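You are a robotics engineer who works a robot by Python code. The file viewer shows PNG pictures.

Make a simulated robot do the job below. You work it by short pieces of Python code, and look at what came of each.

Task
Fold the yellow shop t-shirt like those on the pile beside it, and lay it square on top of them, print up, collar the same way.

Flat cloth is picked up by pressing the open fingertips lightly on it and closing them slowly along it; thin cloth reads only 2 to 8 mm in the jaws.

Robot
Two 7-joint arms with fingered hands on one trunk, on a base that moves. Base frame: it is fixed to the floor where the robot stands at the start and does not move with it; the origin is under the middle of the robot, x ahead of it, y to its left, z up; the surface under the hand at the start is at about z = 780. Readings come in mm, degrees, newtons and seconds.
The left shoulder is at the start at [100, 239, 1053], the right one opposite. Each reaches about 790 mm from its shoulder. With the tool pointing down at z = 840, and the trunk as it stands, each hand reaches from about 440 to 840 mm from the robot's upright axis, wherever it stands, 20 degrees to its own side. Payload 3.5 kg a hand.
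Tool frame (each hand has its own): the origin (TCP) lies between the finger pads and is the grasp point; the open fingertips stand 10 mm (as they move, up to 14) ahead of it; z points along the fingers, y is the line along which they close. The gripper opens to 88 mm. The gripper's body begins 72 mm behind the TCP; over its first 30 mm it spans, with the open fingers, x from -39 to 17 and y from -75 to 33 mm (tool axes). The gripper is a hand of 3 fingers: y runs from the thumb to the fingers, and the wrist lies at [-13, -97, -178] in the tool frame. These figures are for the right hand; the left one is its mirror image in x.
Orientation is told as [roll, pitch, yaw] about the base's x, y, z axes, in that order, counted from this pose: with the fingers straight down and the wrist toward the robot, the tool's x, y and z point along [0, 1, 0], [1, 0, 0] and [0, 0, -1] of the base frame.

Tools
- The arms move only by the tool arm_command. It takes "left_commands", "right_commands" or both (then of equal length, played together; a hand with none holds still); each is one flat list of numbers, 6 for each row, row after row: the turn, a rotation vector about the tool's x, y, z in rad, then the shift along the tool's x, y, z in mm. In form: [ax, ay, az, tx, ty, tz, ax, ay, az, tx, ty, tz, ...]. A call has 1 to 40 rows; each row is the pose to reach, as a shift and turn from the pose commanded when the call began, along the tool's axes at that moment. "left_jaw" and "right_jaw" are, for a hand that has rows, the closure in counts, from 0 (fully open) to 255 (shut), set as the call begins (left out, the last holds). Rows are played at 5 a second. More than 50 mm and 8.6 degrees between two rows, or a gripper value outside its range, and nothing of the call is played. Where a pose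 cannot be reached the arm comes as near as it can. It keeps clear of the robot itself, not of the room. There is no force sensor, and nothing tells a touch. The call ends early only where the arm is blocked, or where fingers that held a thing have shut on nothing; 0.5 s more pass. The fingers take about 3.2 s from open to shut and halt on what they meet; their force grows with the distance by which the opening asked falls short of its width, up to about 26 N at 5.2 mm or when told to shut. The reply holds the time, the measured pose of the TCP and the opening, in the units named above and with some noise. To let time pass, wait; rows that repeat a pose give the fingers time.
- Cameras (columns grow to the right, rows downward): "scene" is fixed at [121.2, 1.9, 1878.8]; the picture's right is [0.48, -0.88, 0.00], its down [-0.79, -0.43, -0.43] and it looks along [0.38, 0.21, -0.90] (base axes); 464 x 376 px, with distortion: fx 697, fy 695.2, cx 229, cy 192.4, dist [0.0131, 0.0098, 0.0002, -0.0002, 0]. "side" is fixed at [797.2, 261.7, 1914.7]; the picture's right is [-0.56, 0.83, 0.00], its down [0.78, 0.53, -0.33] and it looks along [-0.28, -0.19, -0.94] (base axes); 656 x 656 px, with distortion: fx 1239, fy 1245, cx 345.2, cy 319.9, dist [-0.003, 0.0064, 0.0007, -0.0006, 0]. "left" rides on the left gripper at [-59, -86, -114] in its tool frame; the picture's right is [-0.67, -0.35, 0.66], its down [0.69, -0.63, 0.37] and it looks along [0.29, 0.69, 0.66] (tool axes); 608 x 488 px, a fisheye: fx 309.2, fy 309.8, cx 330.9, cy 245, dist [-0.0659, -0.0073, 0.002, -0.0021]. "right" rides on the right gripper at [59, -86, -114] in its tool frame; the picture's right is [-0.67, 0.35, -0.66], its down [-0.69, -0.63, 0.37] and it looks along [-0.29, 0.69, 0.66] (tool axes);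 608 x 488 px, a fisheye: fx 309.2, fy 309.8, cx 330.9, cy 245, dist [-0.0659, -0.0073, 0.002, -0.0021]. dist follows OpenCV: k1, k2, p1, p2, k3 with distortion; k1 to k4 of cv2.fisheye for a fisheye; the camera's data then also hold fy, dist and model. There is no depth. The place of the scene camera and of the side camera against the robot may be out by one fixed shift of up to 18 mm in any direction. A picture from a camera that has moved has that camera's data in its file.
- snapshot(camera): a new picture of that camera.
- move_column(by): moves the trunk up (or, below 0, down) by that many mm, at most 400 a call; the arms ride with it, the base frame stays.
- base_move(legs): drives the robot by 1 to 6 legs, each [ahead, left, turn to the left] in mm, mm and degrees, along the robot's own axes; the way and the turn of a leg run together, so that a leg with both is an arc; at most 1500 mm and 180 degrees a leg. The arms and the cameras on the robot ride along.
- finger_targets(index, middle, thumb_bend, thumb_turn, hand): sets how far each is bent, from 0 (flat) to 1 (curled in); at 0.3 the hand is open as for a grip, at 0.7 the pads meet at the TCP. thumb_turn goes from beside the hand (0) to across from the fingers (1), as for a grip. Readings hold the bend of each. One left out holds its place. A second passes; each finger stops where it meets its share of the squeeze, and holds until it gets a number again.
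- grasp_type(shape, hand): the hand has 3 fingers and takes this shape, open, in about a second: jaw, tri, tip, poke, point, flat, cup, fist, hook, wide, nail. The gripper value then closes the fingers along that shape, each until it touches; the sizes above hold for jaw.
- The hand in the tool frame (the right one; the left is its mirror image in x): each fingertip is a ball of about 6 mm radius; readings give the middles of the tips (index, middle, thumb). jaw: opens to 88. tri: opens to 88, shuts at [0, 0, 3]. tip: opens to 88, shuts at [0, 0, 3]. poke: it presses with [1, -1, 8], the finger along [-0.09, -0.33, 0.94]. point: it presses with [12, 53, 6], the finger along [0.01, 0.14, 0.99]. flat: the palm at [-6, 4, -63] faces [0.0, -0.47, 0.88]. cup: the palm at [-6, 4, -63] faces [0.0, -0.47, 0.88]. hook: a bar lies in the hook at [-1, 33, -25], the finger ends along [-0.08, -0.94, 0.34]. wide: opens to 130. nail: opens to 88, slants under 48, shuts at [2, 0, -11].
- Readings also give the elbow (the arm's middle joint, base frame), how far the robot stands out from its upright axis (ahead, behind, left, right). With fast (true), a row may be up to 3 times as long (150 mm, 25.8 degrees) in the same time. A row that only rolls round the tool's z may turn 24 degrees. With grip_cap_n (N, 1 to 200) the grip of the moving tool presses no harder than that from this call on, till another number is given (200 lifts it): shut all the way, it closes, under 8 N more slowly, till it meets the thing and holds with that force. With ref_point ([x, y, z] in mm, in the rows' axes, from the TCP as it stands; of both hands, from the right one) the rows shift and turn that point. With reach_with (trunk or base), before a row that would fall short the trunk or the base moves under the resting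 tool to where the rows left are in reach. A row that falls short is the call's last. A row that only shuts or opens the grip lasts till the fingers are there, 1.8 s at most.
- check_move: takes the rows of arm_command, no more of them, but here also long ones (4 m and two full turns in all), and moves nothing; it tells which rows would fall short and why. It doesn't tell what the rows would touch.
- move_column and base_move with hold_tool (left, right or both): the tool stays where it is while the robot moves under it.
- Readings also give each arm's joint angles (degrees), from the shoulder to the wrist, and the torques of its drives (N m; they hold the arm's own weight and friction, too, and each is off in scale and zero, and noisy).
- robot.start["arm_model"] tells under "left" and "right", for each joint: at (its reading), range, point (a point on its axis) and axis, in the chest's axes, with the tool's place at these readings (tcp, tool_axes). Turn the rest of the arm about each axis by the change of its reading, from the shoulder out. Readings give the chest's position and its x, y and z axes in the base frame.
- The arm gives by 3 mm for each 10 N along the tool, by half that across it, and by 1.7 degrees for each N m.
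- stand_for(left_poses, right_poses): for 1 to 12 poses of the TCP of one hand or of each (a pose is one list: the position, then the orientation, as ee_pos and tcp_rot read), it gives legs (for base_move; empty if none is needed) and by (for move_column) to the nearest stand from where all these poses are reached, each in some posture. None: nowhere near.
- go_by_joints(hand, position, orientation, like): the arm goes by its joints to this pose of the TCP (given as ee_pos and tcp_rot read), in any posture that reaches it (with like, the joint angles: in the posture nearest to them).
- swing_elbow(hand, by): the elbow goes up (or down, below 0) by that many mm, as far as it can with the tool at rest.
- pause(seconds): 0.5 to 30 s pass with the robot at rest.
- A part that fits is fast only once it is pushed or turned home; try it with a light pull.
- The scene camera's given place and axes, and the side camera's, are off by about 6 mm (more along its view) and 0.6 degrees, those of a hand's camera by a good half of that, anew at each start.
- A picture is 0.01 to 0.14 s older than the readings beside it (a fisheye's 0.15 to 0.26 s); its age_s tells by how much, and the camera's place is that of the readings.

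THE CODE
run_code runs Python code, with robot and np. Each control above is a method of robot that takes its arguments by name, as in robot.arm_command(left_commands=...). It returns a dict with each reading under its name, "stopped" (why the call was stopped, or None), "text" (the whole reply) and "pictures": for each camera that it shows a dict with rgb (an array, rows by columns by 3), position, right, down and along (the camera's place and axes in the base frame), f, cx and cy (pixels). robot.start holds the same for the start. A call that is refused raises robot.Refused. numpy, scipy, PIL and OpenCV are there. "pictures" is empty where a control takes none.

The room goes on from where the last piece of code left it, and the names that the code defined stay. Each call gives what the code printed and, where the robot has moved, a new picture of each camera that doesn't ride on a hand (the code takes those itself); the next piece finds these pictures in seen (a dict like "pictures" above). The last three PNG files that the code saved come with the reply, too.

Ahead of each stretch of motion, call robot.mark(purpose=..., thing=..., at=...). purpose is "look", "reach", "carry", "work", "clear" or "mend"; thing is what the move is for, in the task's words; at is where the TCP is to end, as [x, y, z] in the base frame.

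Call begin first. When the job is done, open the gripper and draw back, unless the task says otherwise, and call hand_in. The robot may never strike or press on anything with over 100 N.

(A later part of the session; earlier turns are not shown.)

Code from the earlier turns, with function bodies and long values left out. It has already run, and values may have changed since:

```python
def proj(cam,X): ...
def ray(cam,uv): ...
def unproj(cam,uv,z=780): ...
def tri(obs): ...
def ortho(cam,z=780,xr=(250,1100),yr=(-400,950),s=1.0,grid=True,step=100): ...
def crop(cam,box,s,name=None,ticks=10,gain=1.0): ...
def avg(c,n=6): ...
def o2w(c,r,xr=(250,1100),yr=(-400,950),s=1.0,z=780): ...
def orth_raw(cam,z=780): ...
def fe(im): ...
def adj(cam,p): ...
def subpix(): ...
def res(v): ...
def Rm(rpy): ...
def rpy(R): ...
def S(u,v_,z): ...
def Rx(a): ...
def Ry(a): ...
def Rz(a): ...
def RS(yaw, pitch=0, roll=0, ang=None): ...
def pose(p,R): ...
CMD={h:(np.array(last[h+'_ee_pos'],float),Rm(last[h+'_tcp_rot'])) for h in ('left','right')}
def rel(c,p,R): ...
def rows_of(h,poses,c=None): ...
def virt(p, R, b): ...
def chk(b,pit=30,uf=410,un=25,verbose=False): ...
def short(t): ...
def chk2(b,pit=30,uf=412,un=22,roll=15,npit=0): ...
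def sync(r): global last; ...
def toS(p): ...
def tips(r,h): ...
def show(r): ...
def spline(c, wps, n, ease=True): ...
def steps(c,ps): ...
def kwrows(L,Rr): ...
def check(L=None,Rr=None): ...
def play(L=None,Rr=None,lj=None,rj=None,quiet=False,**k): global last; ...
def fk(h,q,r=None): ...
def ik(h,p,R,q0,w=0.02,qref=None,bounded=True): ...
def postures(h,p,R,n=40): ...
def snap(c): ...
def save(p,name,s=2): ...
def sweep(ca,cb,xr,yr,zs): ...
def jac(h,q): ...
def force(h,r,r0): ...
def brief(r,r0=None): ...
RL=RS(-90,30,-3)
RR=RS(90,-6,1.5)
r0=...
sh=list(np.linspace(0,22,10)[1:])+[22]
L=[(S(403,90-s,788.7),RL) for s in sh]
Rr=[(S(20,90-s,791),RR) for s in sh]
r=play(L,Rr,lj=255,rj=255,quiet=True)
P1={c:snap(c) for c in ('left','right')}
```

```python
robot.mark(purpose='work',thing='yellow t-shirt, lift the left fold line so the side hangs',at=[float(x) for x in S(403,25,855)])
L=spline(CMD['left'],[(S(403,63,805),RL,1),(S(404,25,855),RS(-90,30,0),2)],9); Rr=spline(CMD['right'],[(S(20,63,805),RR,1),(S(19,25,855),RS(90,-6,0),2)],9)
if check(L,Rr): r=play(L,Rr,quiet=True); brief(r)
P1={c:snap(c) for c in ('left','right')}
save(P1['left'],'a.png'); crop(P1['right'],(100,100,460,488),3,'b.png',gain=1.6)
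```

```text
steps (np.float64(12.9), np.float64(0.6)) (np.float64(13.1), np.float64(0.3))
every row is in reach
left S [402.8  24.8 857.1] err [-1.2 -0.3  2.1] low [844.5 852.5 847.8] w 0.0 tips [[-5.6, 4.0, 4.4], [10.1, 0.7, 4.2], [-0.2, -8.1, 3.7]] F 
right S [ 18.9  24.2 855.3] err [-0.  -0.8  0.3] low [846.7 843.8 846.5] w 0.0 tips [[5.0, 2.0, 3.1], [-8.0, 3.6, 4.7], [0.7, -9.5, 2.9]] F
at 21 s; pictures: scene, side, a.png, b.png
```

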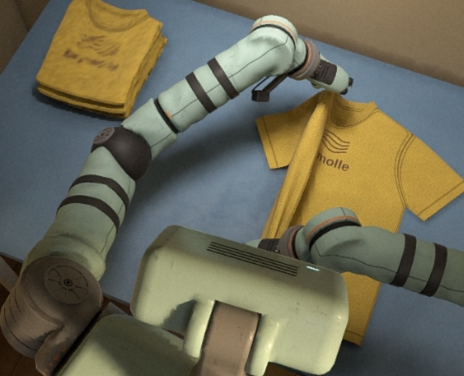

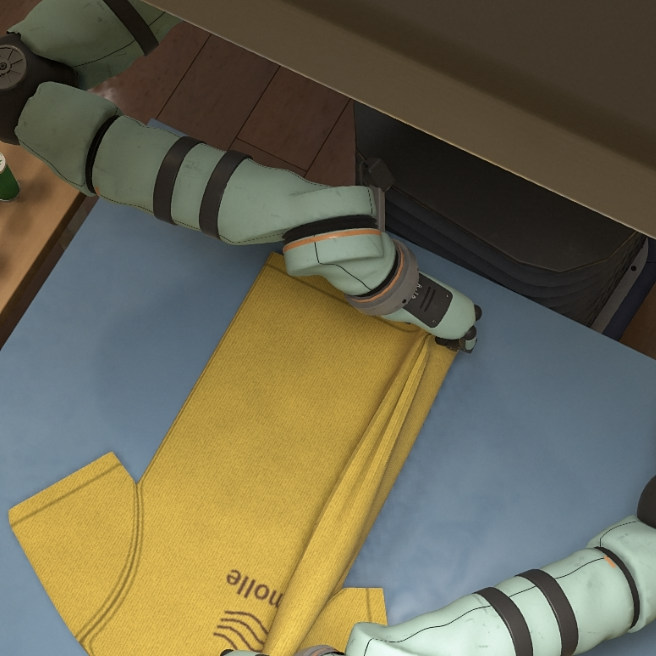

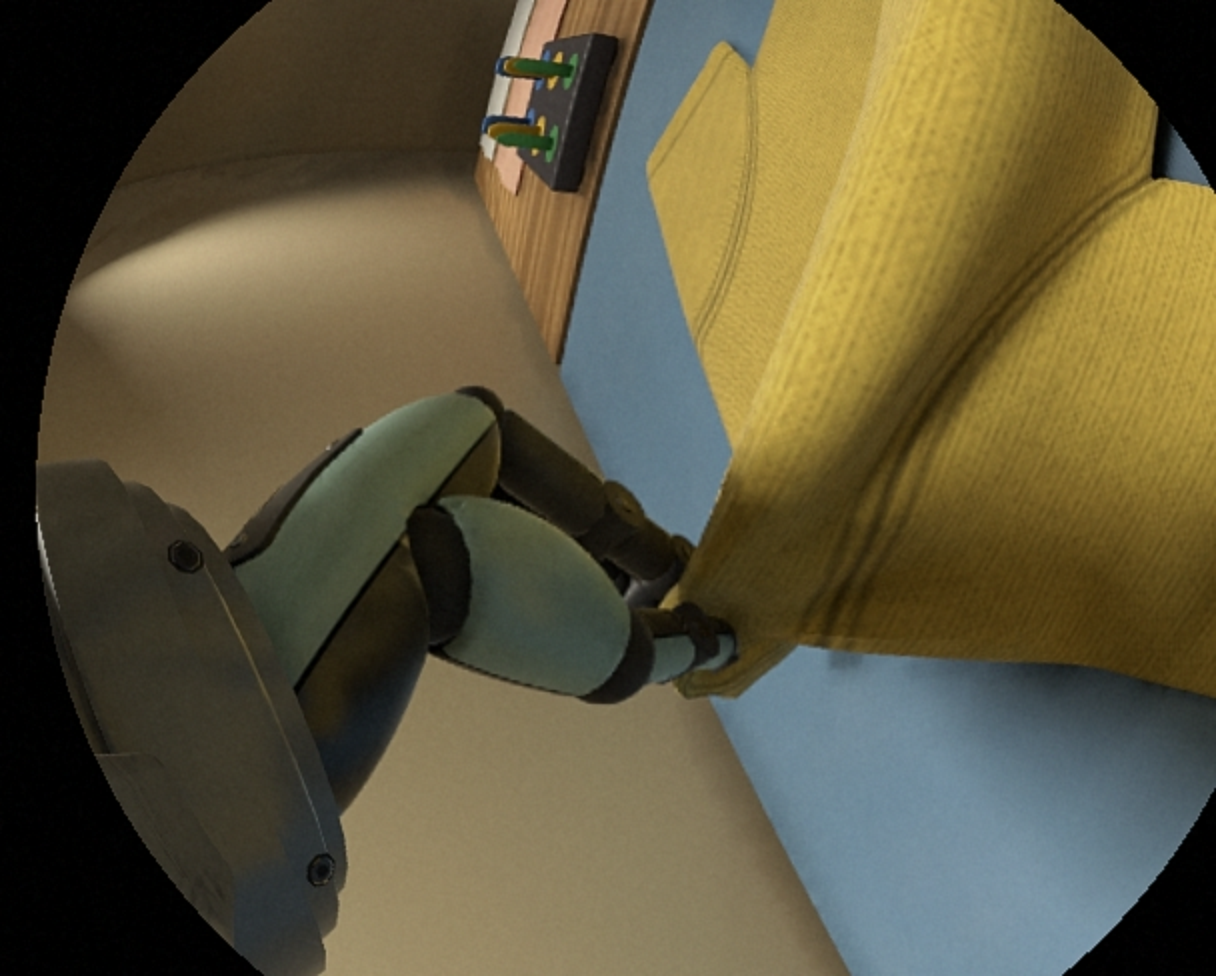

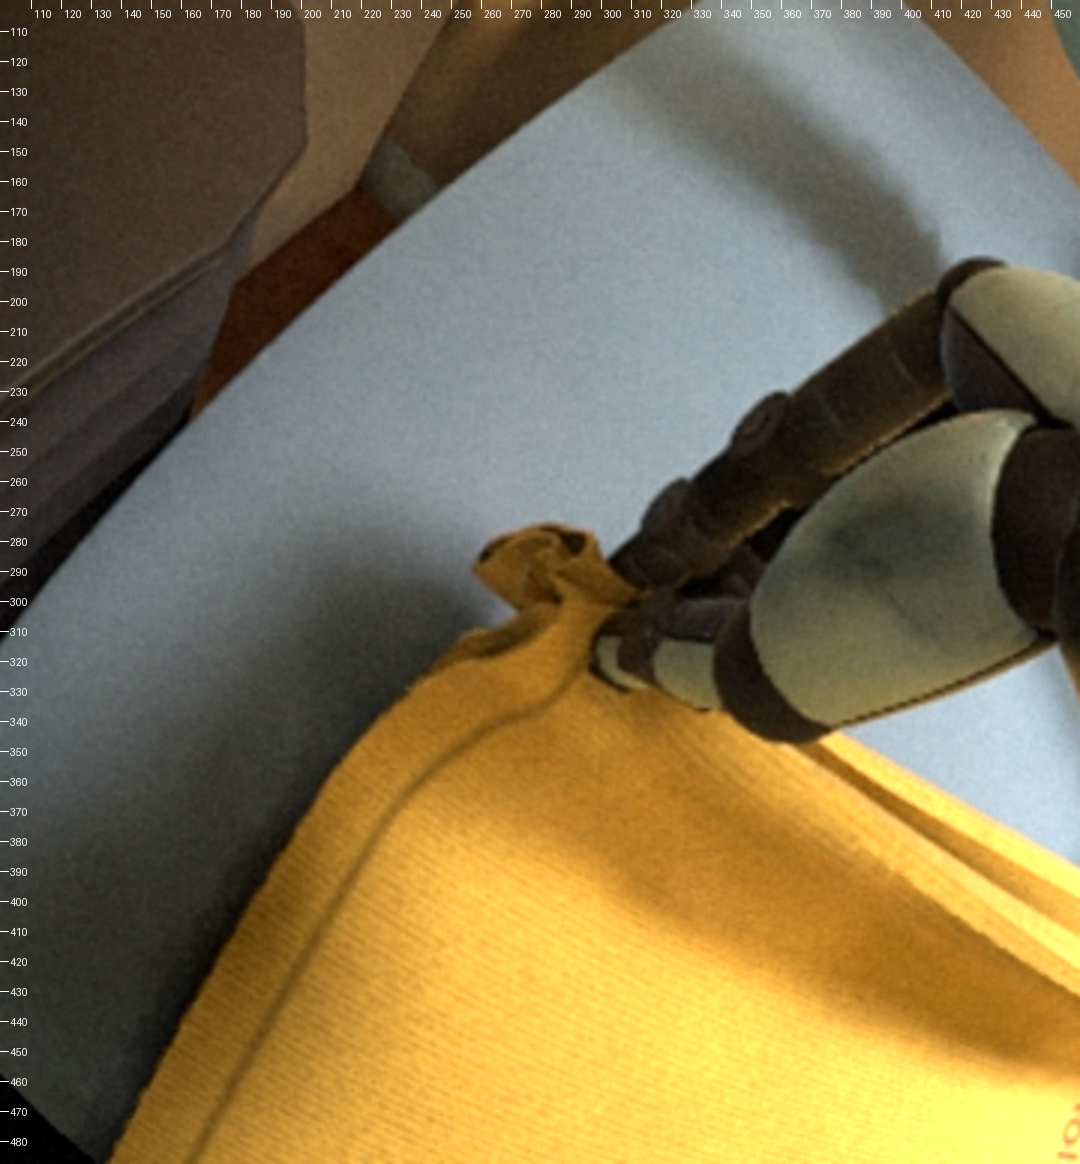

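```python
robot.mark(purpose='work',thing='yellow t-shirt, lift the left fold line so the side hangs',at=[float(x) for x in S(405,-72,960)])
L=spline(CMD['left'],[(S(405,-72,960),RS(-90,30,0),2)],13); Rr=spline(CMD['right'],[(S(18,-72,961),RS(90,-8,0),2)],13)
if check(L,Rr): r=play(L,Rr,quiet=True); brief(r); print(r['left_joint angles'],r['right_joint angles'])
P1={c:snap(c) for c in ('left','right','scene')}
save(P1['left'],'a.png'); crop(P1['right'],(20,50,500,488),2,'b.png',gain=1.5); save(P1['scene'],'c.png',3)
```

```text
steps (np.float64(14.0), np.float64(0.0)) (np.float64(14.1), np.float64(0.2))
every row is in reach
left S [403.8 -72.  961.6] err [-1.2 -0.2  1.6] low [949.  957.  952.3] w 0.0 tips [[-5.6, 4.0, 4.4], [10.1, 0.7, 4.2], [-0.2, -8.1, 3.7]] F 
right S [ 18.  -72.5 961.1] err [ 0.  -0.5  0.1] low [952.7 949.3 952.3] w 0.0 tips [[5.0, 2.0, 3.1], [-8.0, 3.6, 4.7], [0.7, -9.5, 2.9]] F 
[89.9, 24.6, -31.3, 59.7, 87.2, -82.2, -29.6] [94.3, 61.6, -56.7, 130.2, 133.2, -72.9, 15.0]
at 25 s; pictures: scene, side, a.png, b.png, c.png
```

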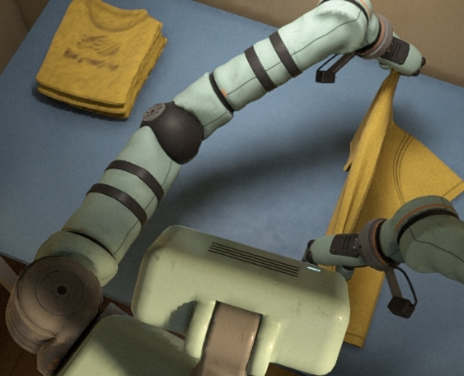

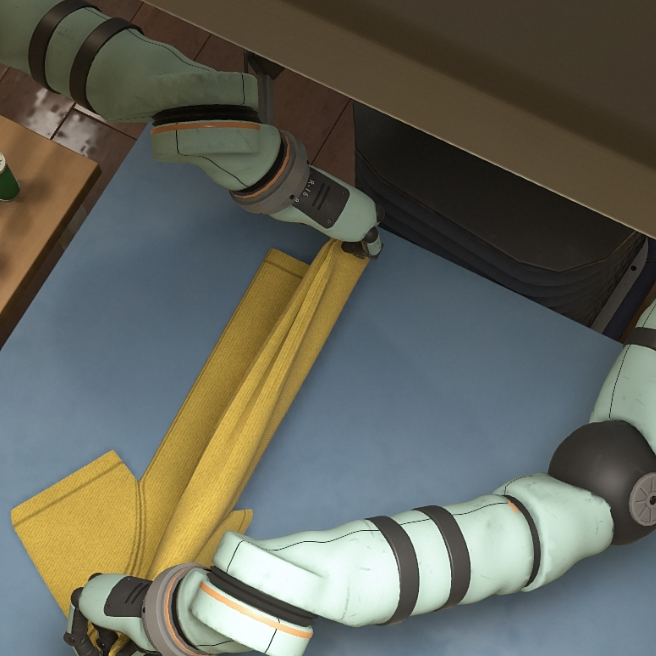

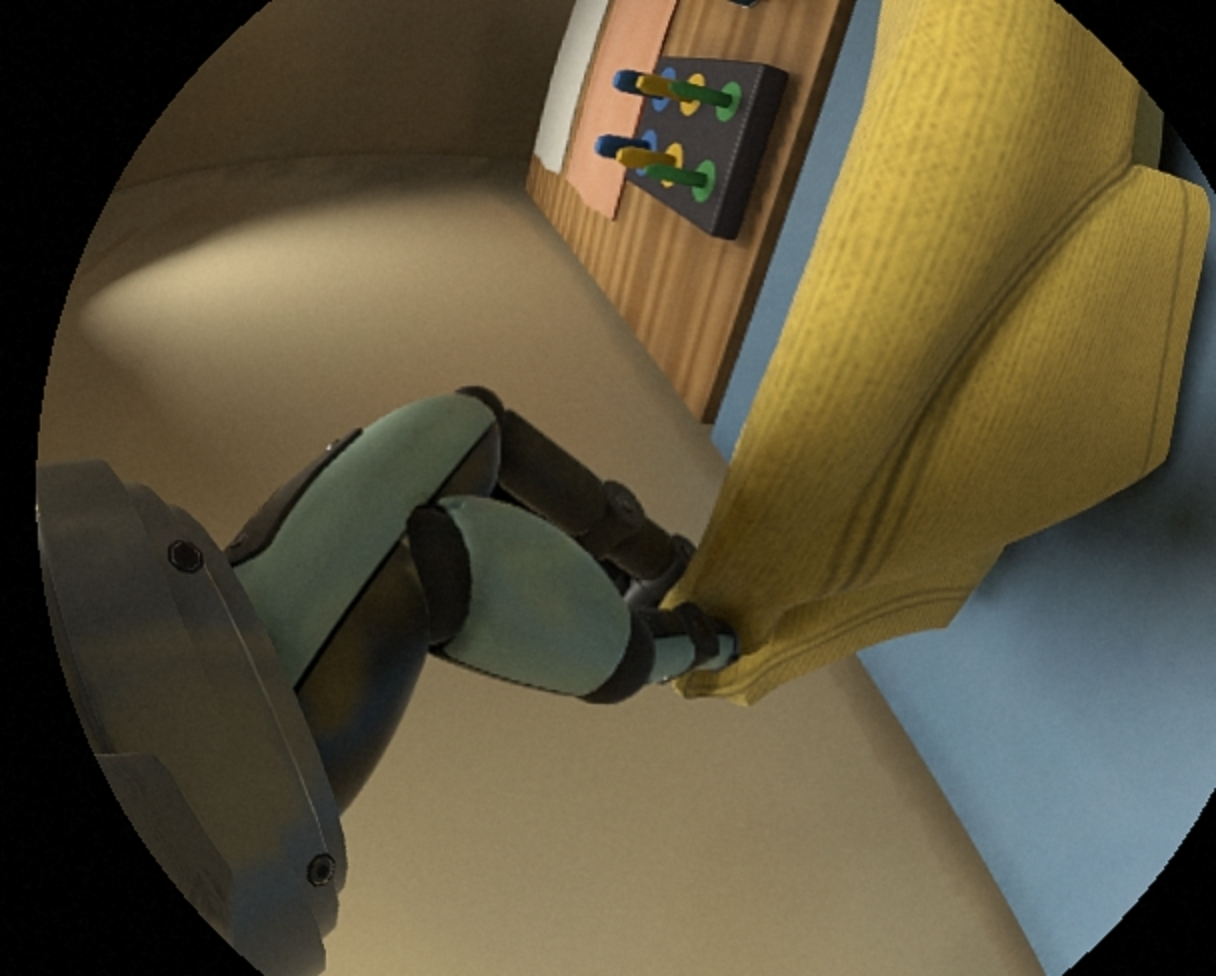

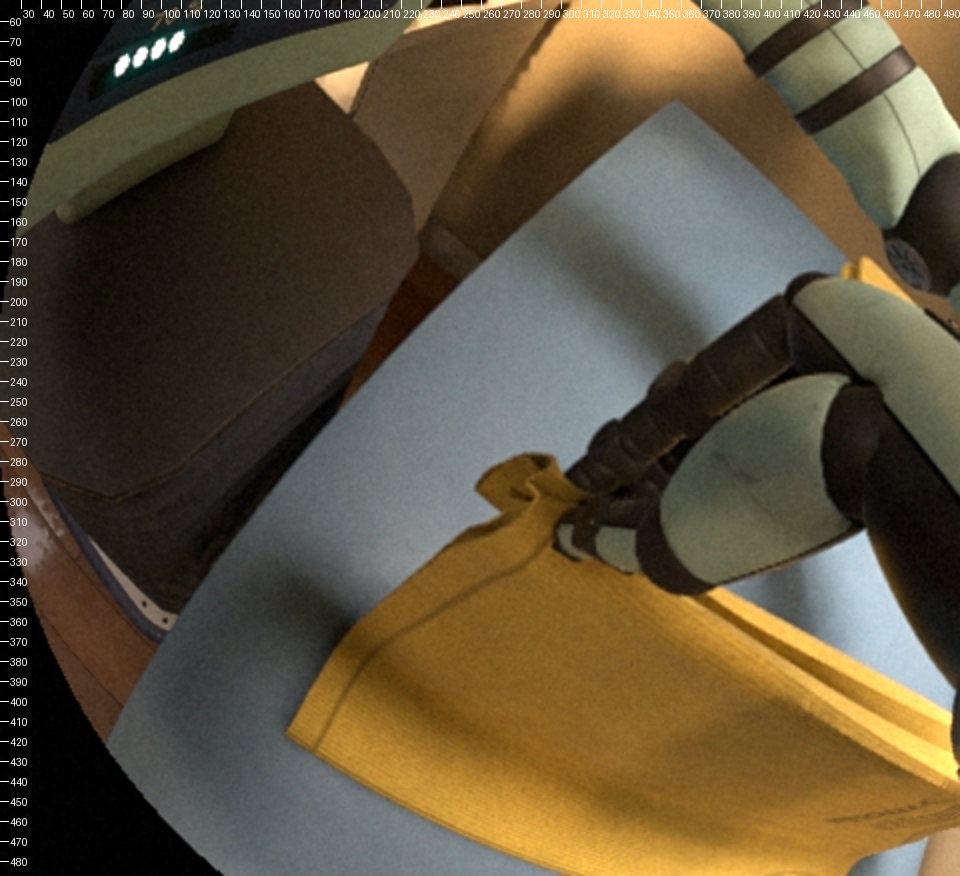

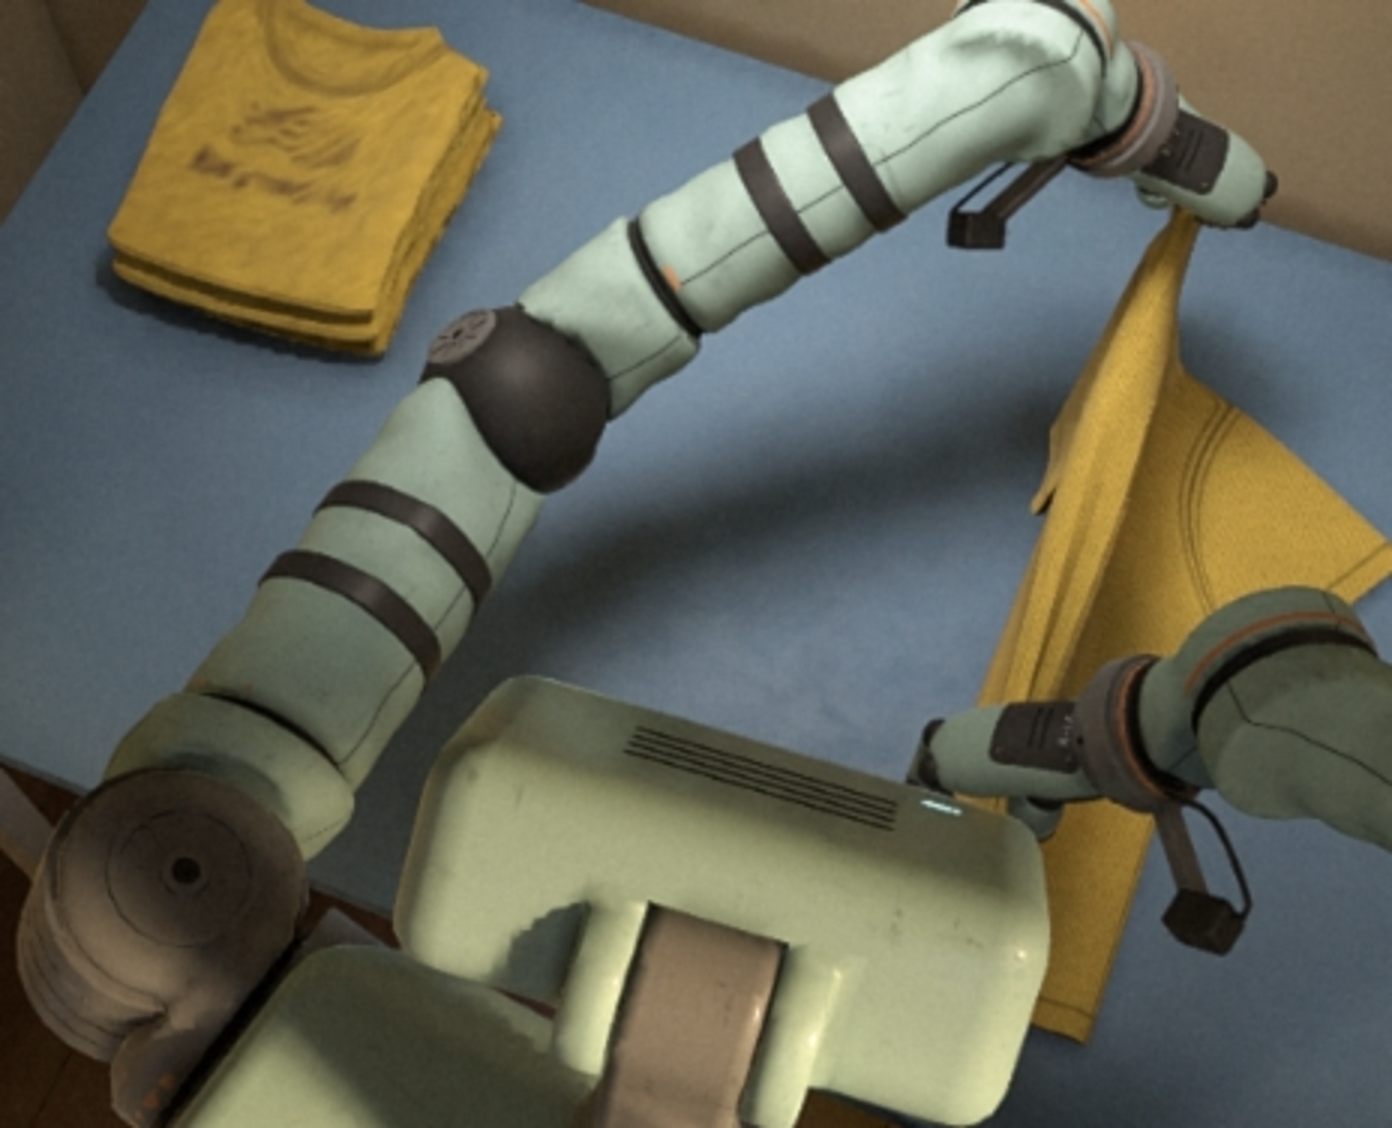

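```python
P1['side']=snap('side')
X,e=tri([(P1['left'],(603,95)),(P1['side'],(252,510)),(P1['scene'],(345,169))]); print('sleeve low corner',toS(X).round(),e)
X,e=tri([(P1['left'],(583,230)),(P1['scene'],(351,144))]); print('sleeve tip',toS(X).round(),e)
for vend,rl,rr in [(95,-15,0),(95,-15,-8),(85,-15,-12),(90,-20,-5)]:
    L=spline(CMD['left'],[(S(405,-25,905),RS(-90,30,0),1),(S(405,25,845),RS(-90,28,rl*0.4),1),(S(405,vend,801),RS(-90,26,rl),1.3)],26)
    Rr=spline(CMD['right'],[(S(18,-25,906),RS(90,-8,0),1),(S(18,25,846),RS(90,-8,rr*0.4),1),(S(18,vend,801),RS(90,-10,rr),1.3)],26)
    print(vend,rl,rr,'cam',(L[-1][0]+L[-1][1]@np.array([-59,-86,-114])).round()); check(L,Rr)
```

```text
sleeve low corner [247. -45. 864.] [1.6132851175736596, 0.8051755310363655, 1.509308026607087]
sleeve tip [333. -39. 803.] [0.8663439749635831, 0.8663439749636502]
95 -15 0 cam [686. 331. 853.]
steps (np.float64(13.2), np.float64(1.1)) (np.float64(13.1), np.float64(0.2))
every row is in reach
95 -15 -8 cam [686. 331. 853.]
steps (np.float64(13.2), np.float64(1.1)) (np.float64(13.1), np.float64(0.6))
every row is in reach
85 -15 -12 cam [687. 321. 853.]
steps (np.float64(13.3), np.float64(1.1)) (np.float64(13.3), np.float64(0.9))
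every row is in reach
90 -20 -5 cam [686. 330. 844.]
steps (np.float64(13.2), np.float64(1.4)) (np.float64(13.2), np.float64(0.4))
every row is in reach
at 25 s; pictures: scene, side
```

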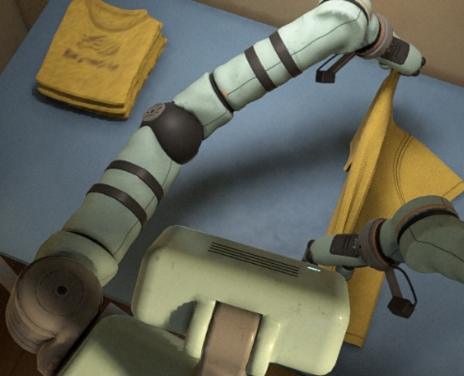

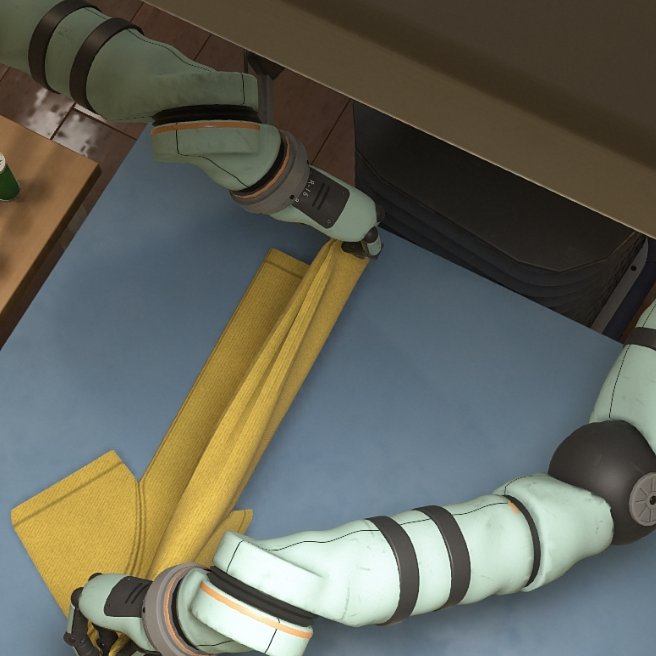

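```python
def lay(vend,rl,rr,npit=-12):
    w=[(-48,931,0.8),(-5,900,1),(28,850,1.1),(68,826,0.9),(vend,802,1.1)]; f=[0,0.1,0.4,0.7,1]
    L=spline(CMD['left'],[(S(405,v_,z-1),RS(-90,30-4*k,rl*k),t) for (v_,z,t),k in zip(w,f)],30)
    Rr=spline(CMD['right'],[(S(18,v_,z),RS(90,-8+(npit+8)*k,rr*k),t) for (v_,z,t),k in zip(w,f)],30)
    return L,Rr
for a in [(105,-15,-8),(115,-15,-5),(115,-15,-10),(125,-15,0),(125,-15,-8)]:
    print(a); check(*lay(*a))
```

```text
(105, -15, -8)
steps (np.float64(11.9), np.float64(1.0)) (np.float64(11.9), np.float64(0.6))
every row is in reach
(115, -15, -5)
steps (np.float64(11.9), np.float64(1.0)) (np.float64(11.9), np.float64(0.4))
every row is in reach
(115, -15, -10)
steps (np.float64(11.9), np.float64(1.0)) (np.float64(11.9), np.float64(0.7))
every row is in reach
(125, -15, 0)
steps (np.float64(11.9), np.float64(1.0)) (np.float64(11.9), np.float64(0.3))
every row is in reach
(125, -15, -8)
steps (np.float64(11.9), np.float64(1.0)) (np.float64(11.9), np.float64(0.6))
every row is in reach
at 25 s; pictures: scene, side
```

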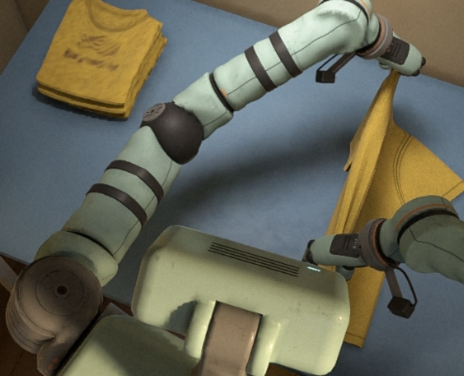

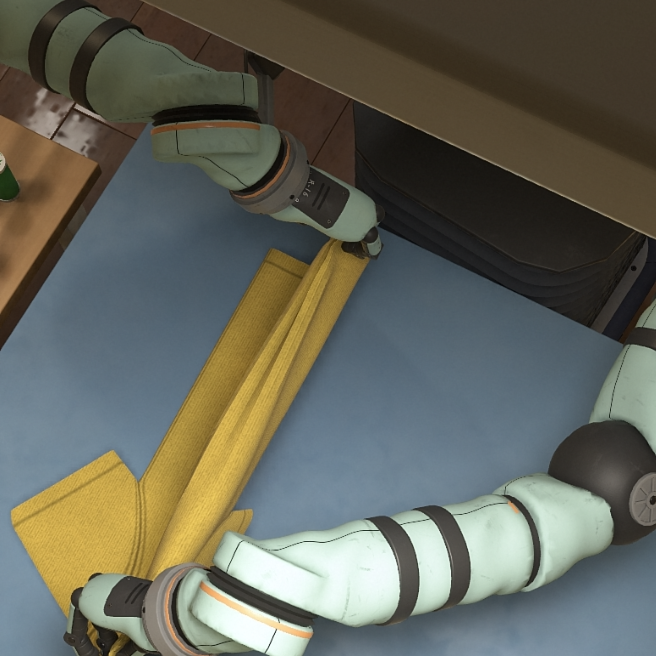

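```python
robot.mark(purpose='work',thing='yellow t-shirt, fold the left side under',at=[float(x) for x in S(405,112,801)])
L,Rr=lay(112,-15,-10); Lrest,Rrest=L[18:],Rr[18:]
r=play(L[:18],Rr[:18],quiet=True); brief(r)
P1={c:snap(c) for c in ('left','right','scene')}
save(P1['left'],'a.png'); crop(P1['right'],(20,50,500,488),2,'b.png',gain=1.5); save(P1['scene'],'c.png',3)
```

```text
left S [403.8  34.4 844.6] err [-1.2 -0.4  0.9] low [832.6 841.  834.3] w 0.0 tips [[-5.6, 4.0, 4.4], [9.5, 0.5, 2.5], [-0.2, -8.1, 3.7]] F 
right S [ 17.8  35.1 845. ] err [-0.3  0.4  0.3] low [836.7 832.7 837. ] w 0.0 tips [[5.0, 2.0, 3.1], [-8.0, 3.6, 4.7], [0.7, -9.5, 2.9]] F
at 29 s; pictures: scene, side, a.png, b.png, c.png
```

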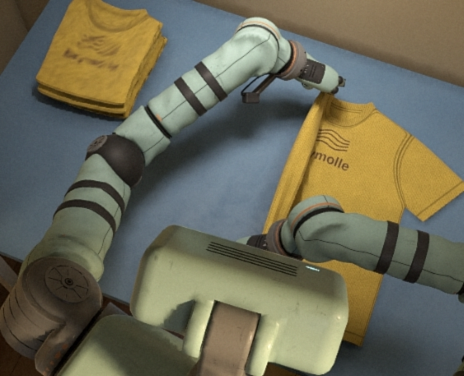

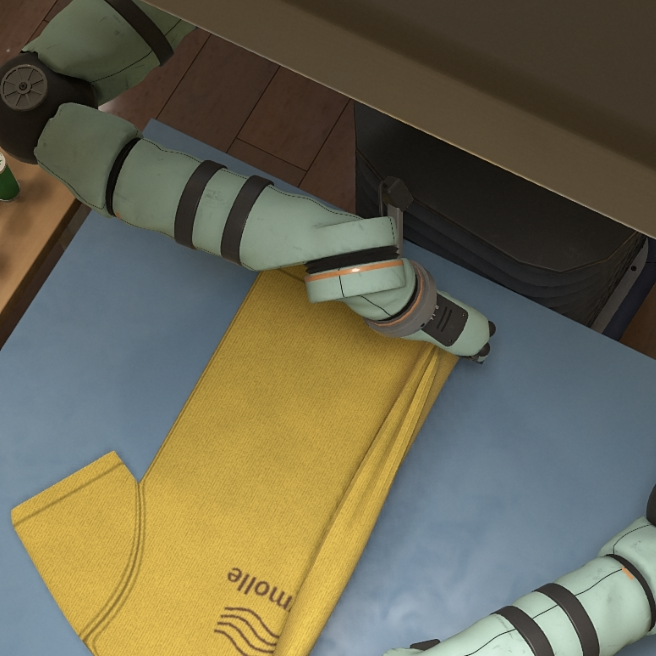

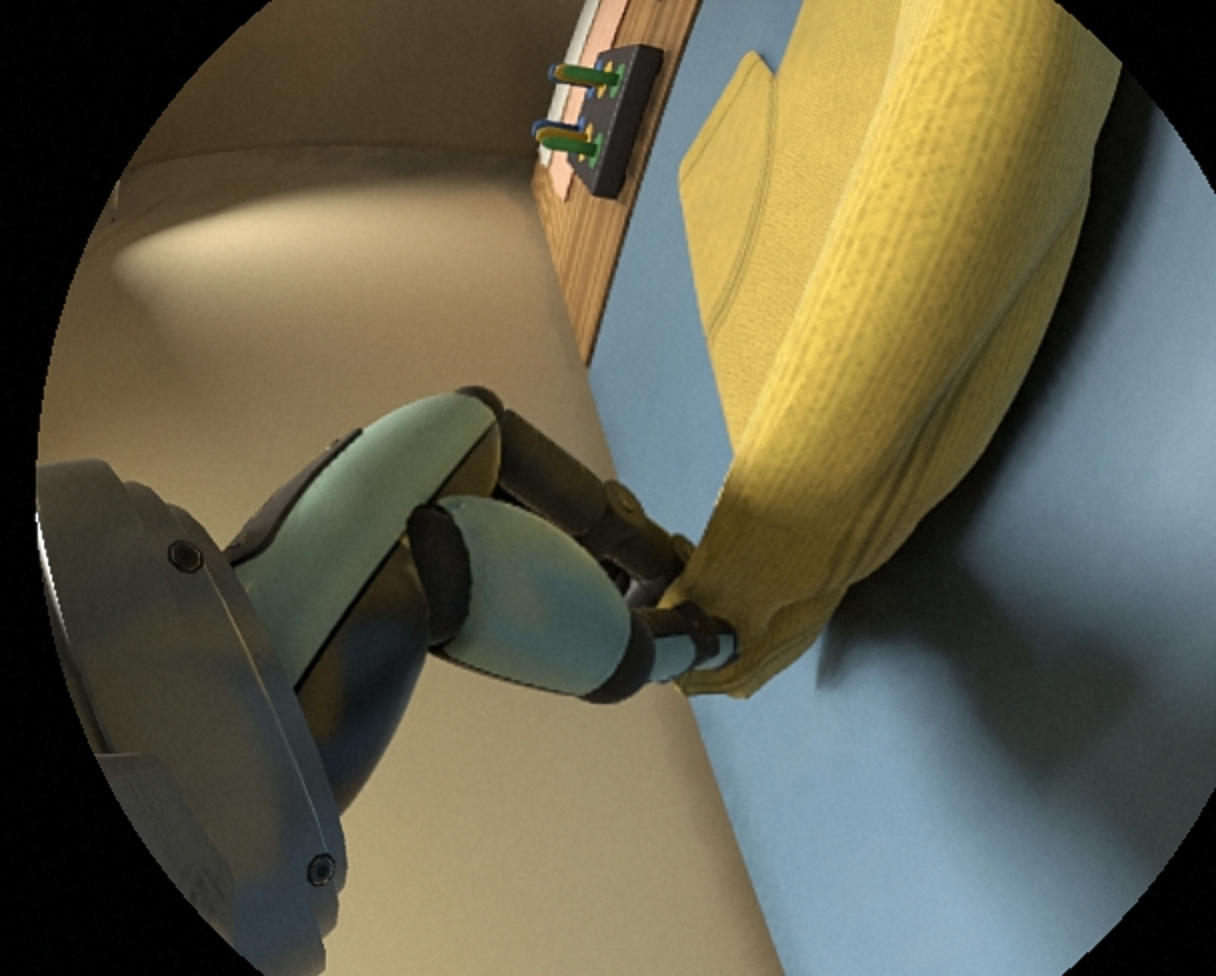

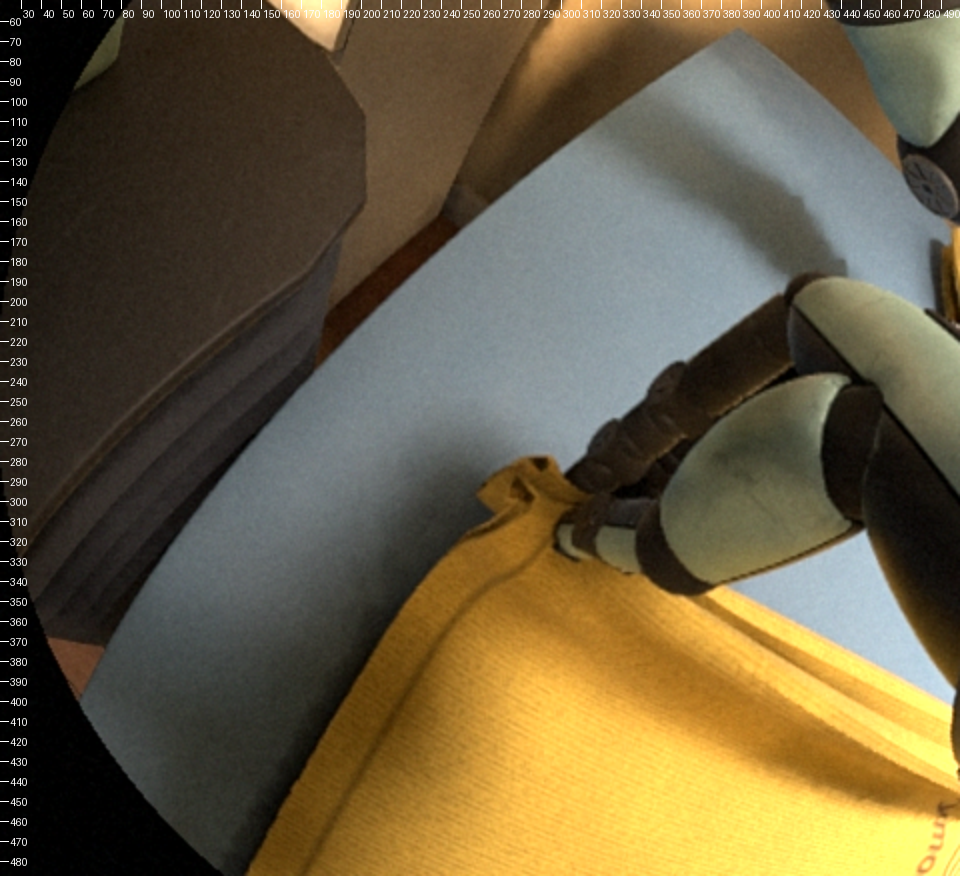

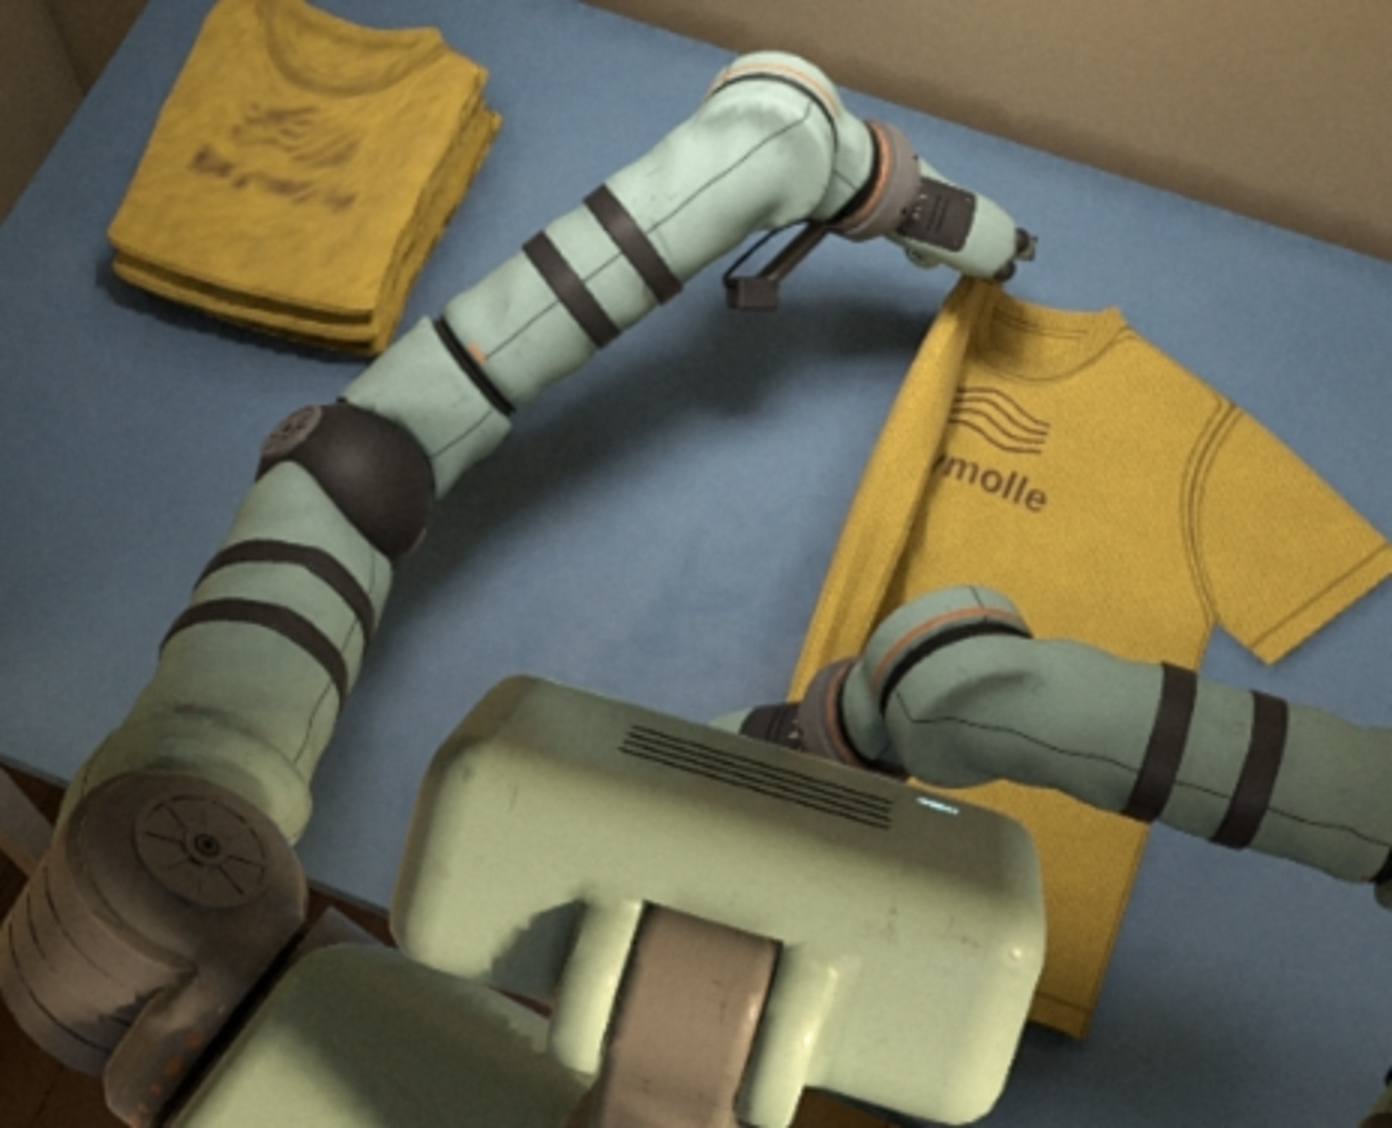

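```python
w=[(52,828,0.9),(86,814,1),(114,802,1)]; f=[0.6,0.85,1]
L=spline(CMD['left'],[(S(405,v_,z-1),RS(-90,30-4*k,-15*k),t) for (v_,z,t),k in zip(w,f)],13)
Rr=spline(CMD['right'],[(S(18,v_,z),RS(90,-8-4*k,-10*k),t) for (v_,z,t),k in zip(w,f)],13)
if check(L,Rr): r=play(L,Rr,quiet=True); brief(r)
P1={c:snap(c) for c in ('left','right','scene')}
save(P1['left'],'a.png'); crop(P1['right'],(120,150,460,488),3,'b.png',gain=1.5); save(P1['scene'],'c.png',3)
```

```text
steps (np.float64(11.2), np.float64(1.1)) (np.float64(11.2), np.float64(0.8))
every row is in reach
left S [404.1 114.8 802.6] err [-1.   0.7  1.6] low [791.5 798.6 791.6] w 0.0 tips [[-5.6, 4.0, 4.4], [9.5, 0.5, 2.5], [-0.2, -8.6, 3.1]] F 
right S [ 18.1 114.3 802.1] err [0.  0.3 0.1] low [793.8 791.1 795.1] w 0.0 tips [[5.0, 2.0, 3.1], [-7.9, 3.5, 2.9], [0.7, -9.5, 2.9]] F
at 33 s; pictures: scene, side, a.png, b.png, c.png
```

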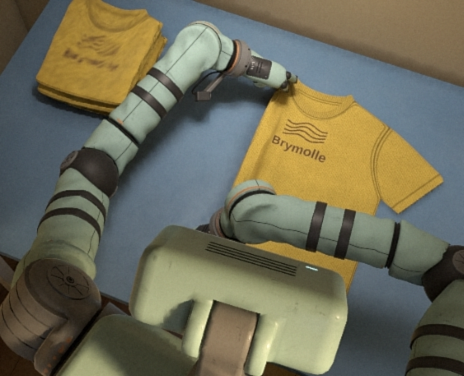

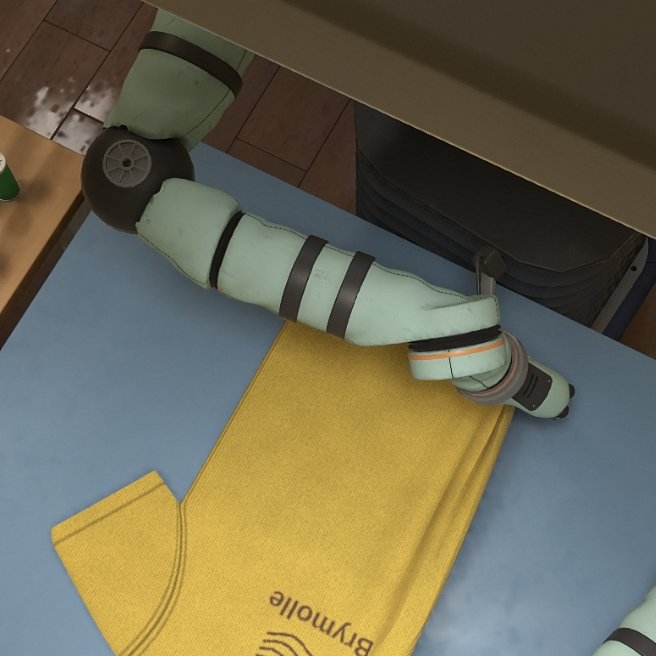

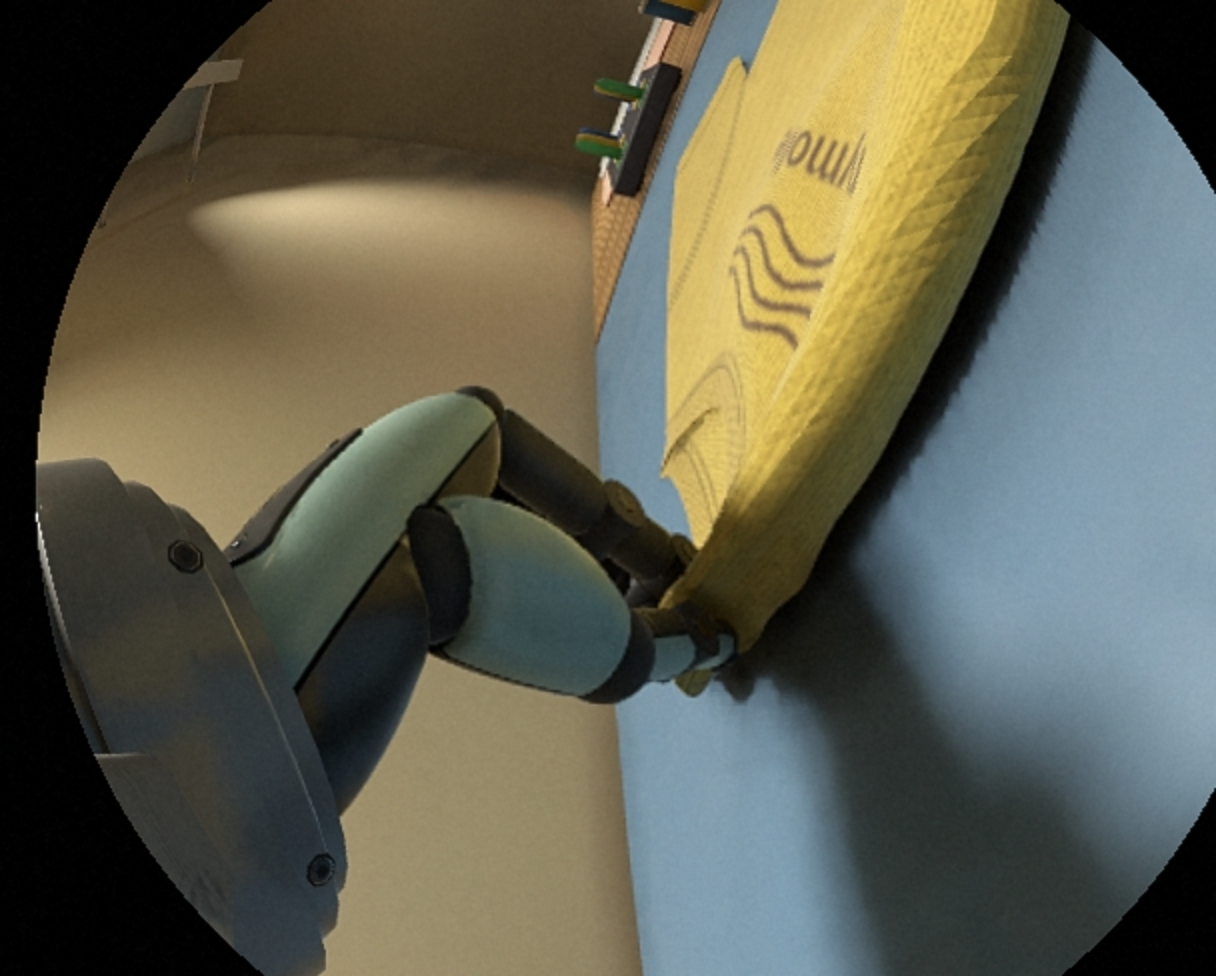

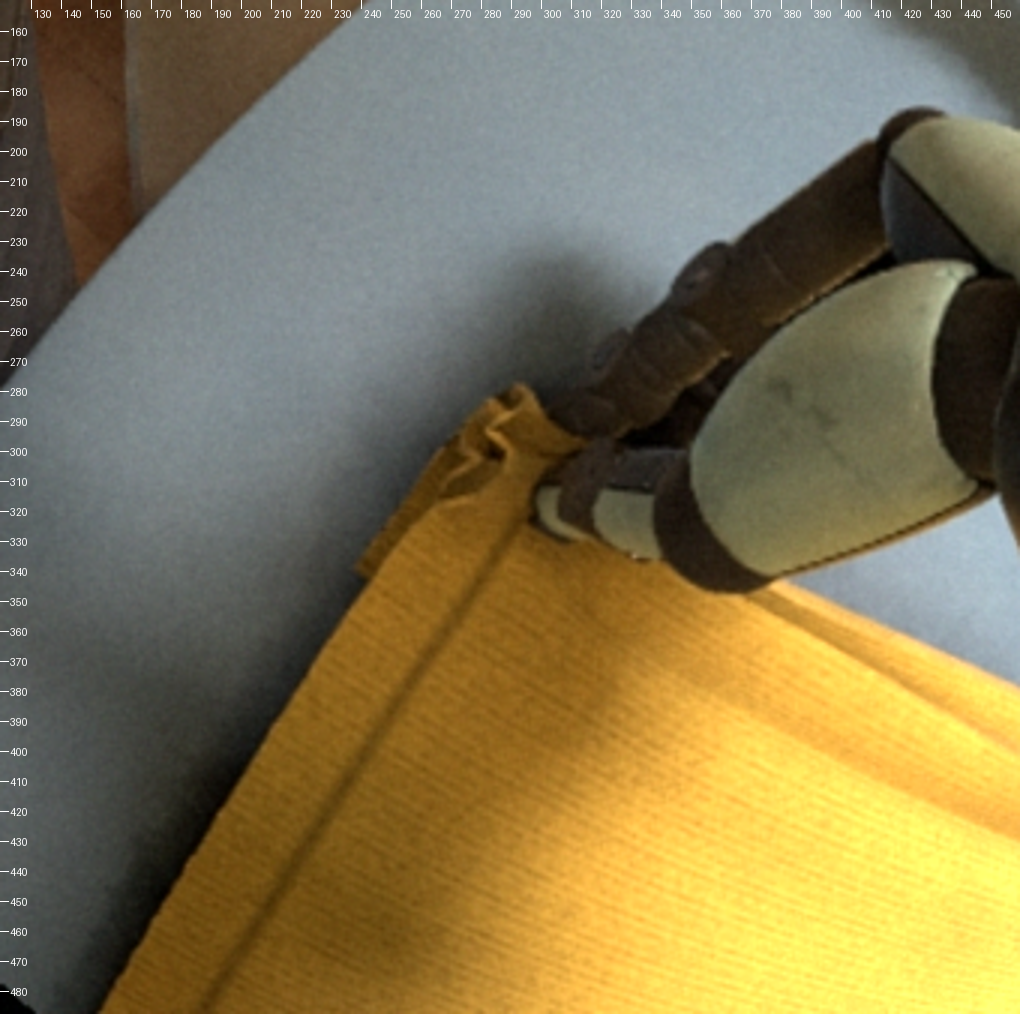

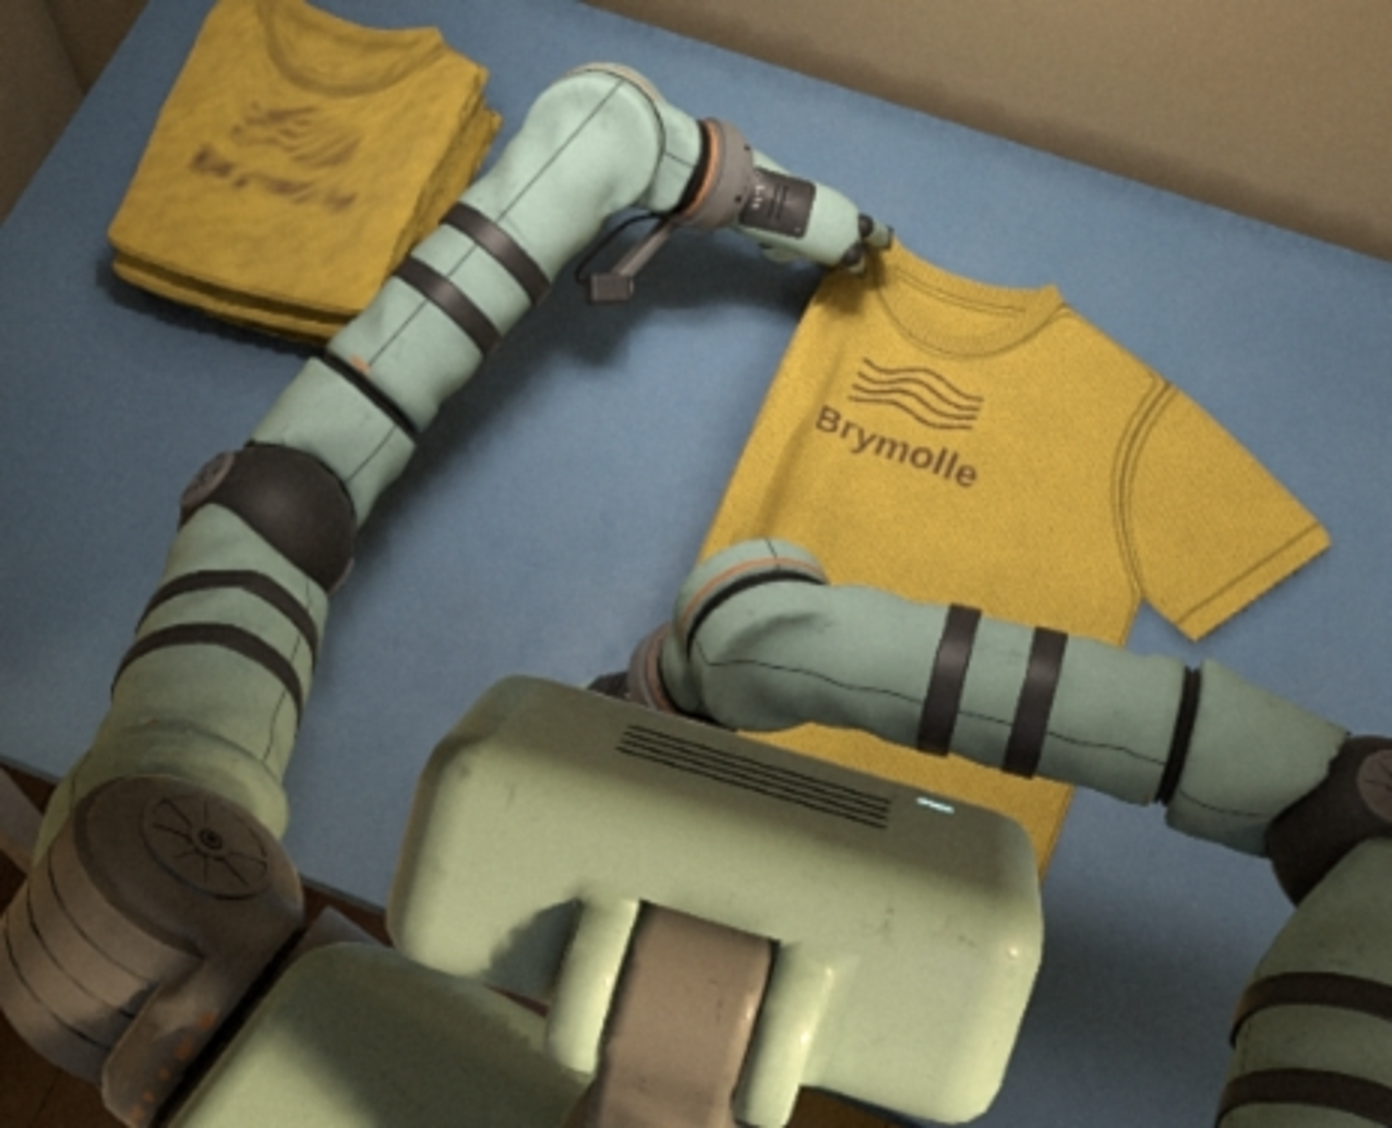

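```python
robot.mark(purpose='clear',thing='yellow t-shirt, let go of the left fold',at=[float(x) for x in S(405,140,800)])
n=10
L=[(S(405,114+26*k,801-1.5*k),RS(-90,26,-15+13*k)) for k in np.arange(1,n+1)/n]
Rr=[(S(18,114+26*k,802-3*k),RS(90,-12+4*k,-10+9*k)) for k in np.arange(1,n+1)/n]
if check(L,Rr): r=play(L,Rr,lj=105,rj=105,quiet=True); brief(r)
P1={c:snap(c) for c in ('left','right','scene')}
save(P1['left'],'a.png'); crop(P1['right'],(120,150,460,488),3,'b.png',gain=1.5); save(P1['scene'],'c.png',3)
```

```text
steps (np.float64(2.6), np.float64(1.3)) (np.float64(2.6), np.float64(1.0))
every row is in reach
left S [404.5 140.7 801. ] err [-0.5  0.7  1.5] low [791.6 796.9 790.9] w 52.4 tips [[-4.7, 32.4, 2.8], [9.5, 31.8, 3.7], [0.0, -33.0, 3.3]] F 
right S [ 17.8 140.6 798.8] err [-0.3  0.6 -0.2] low [789.1 787.9 790.4] w 53.6 tips [[5.8, 32.1, 3.9], [-9.1, 31.7, 3.0], [-0.7, -33.2, 3.0]] F
at 35 s; pictures: scene, side, a.png, b.png, c.png
```

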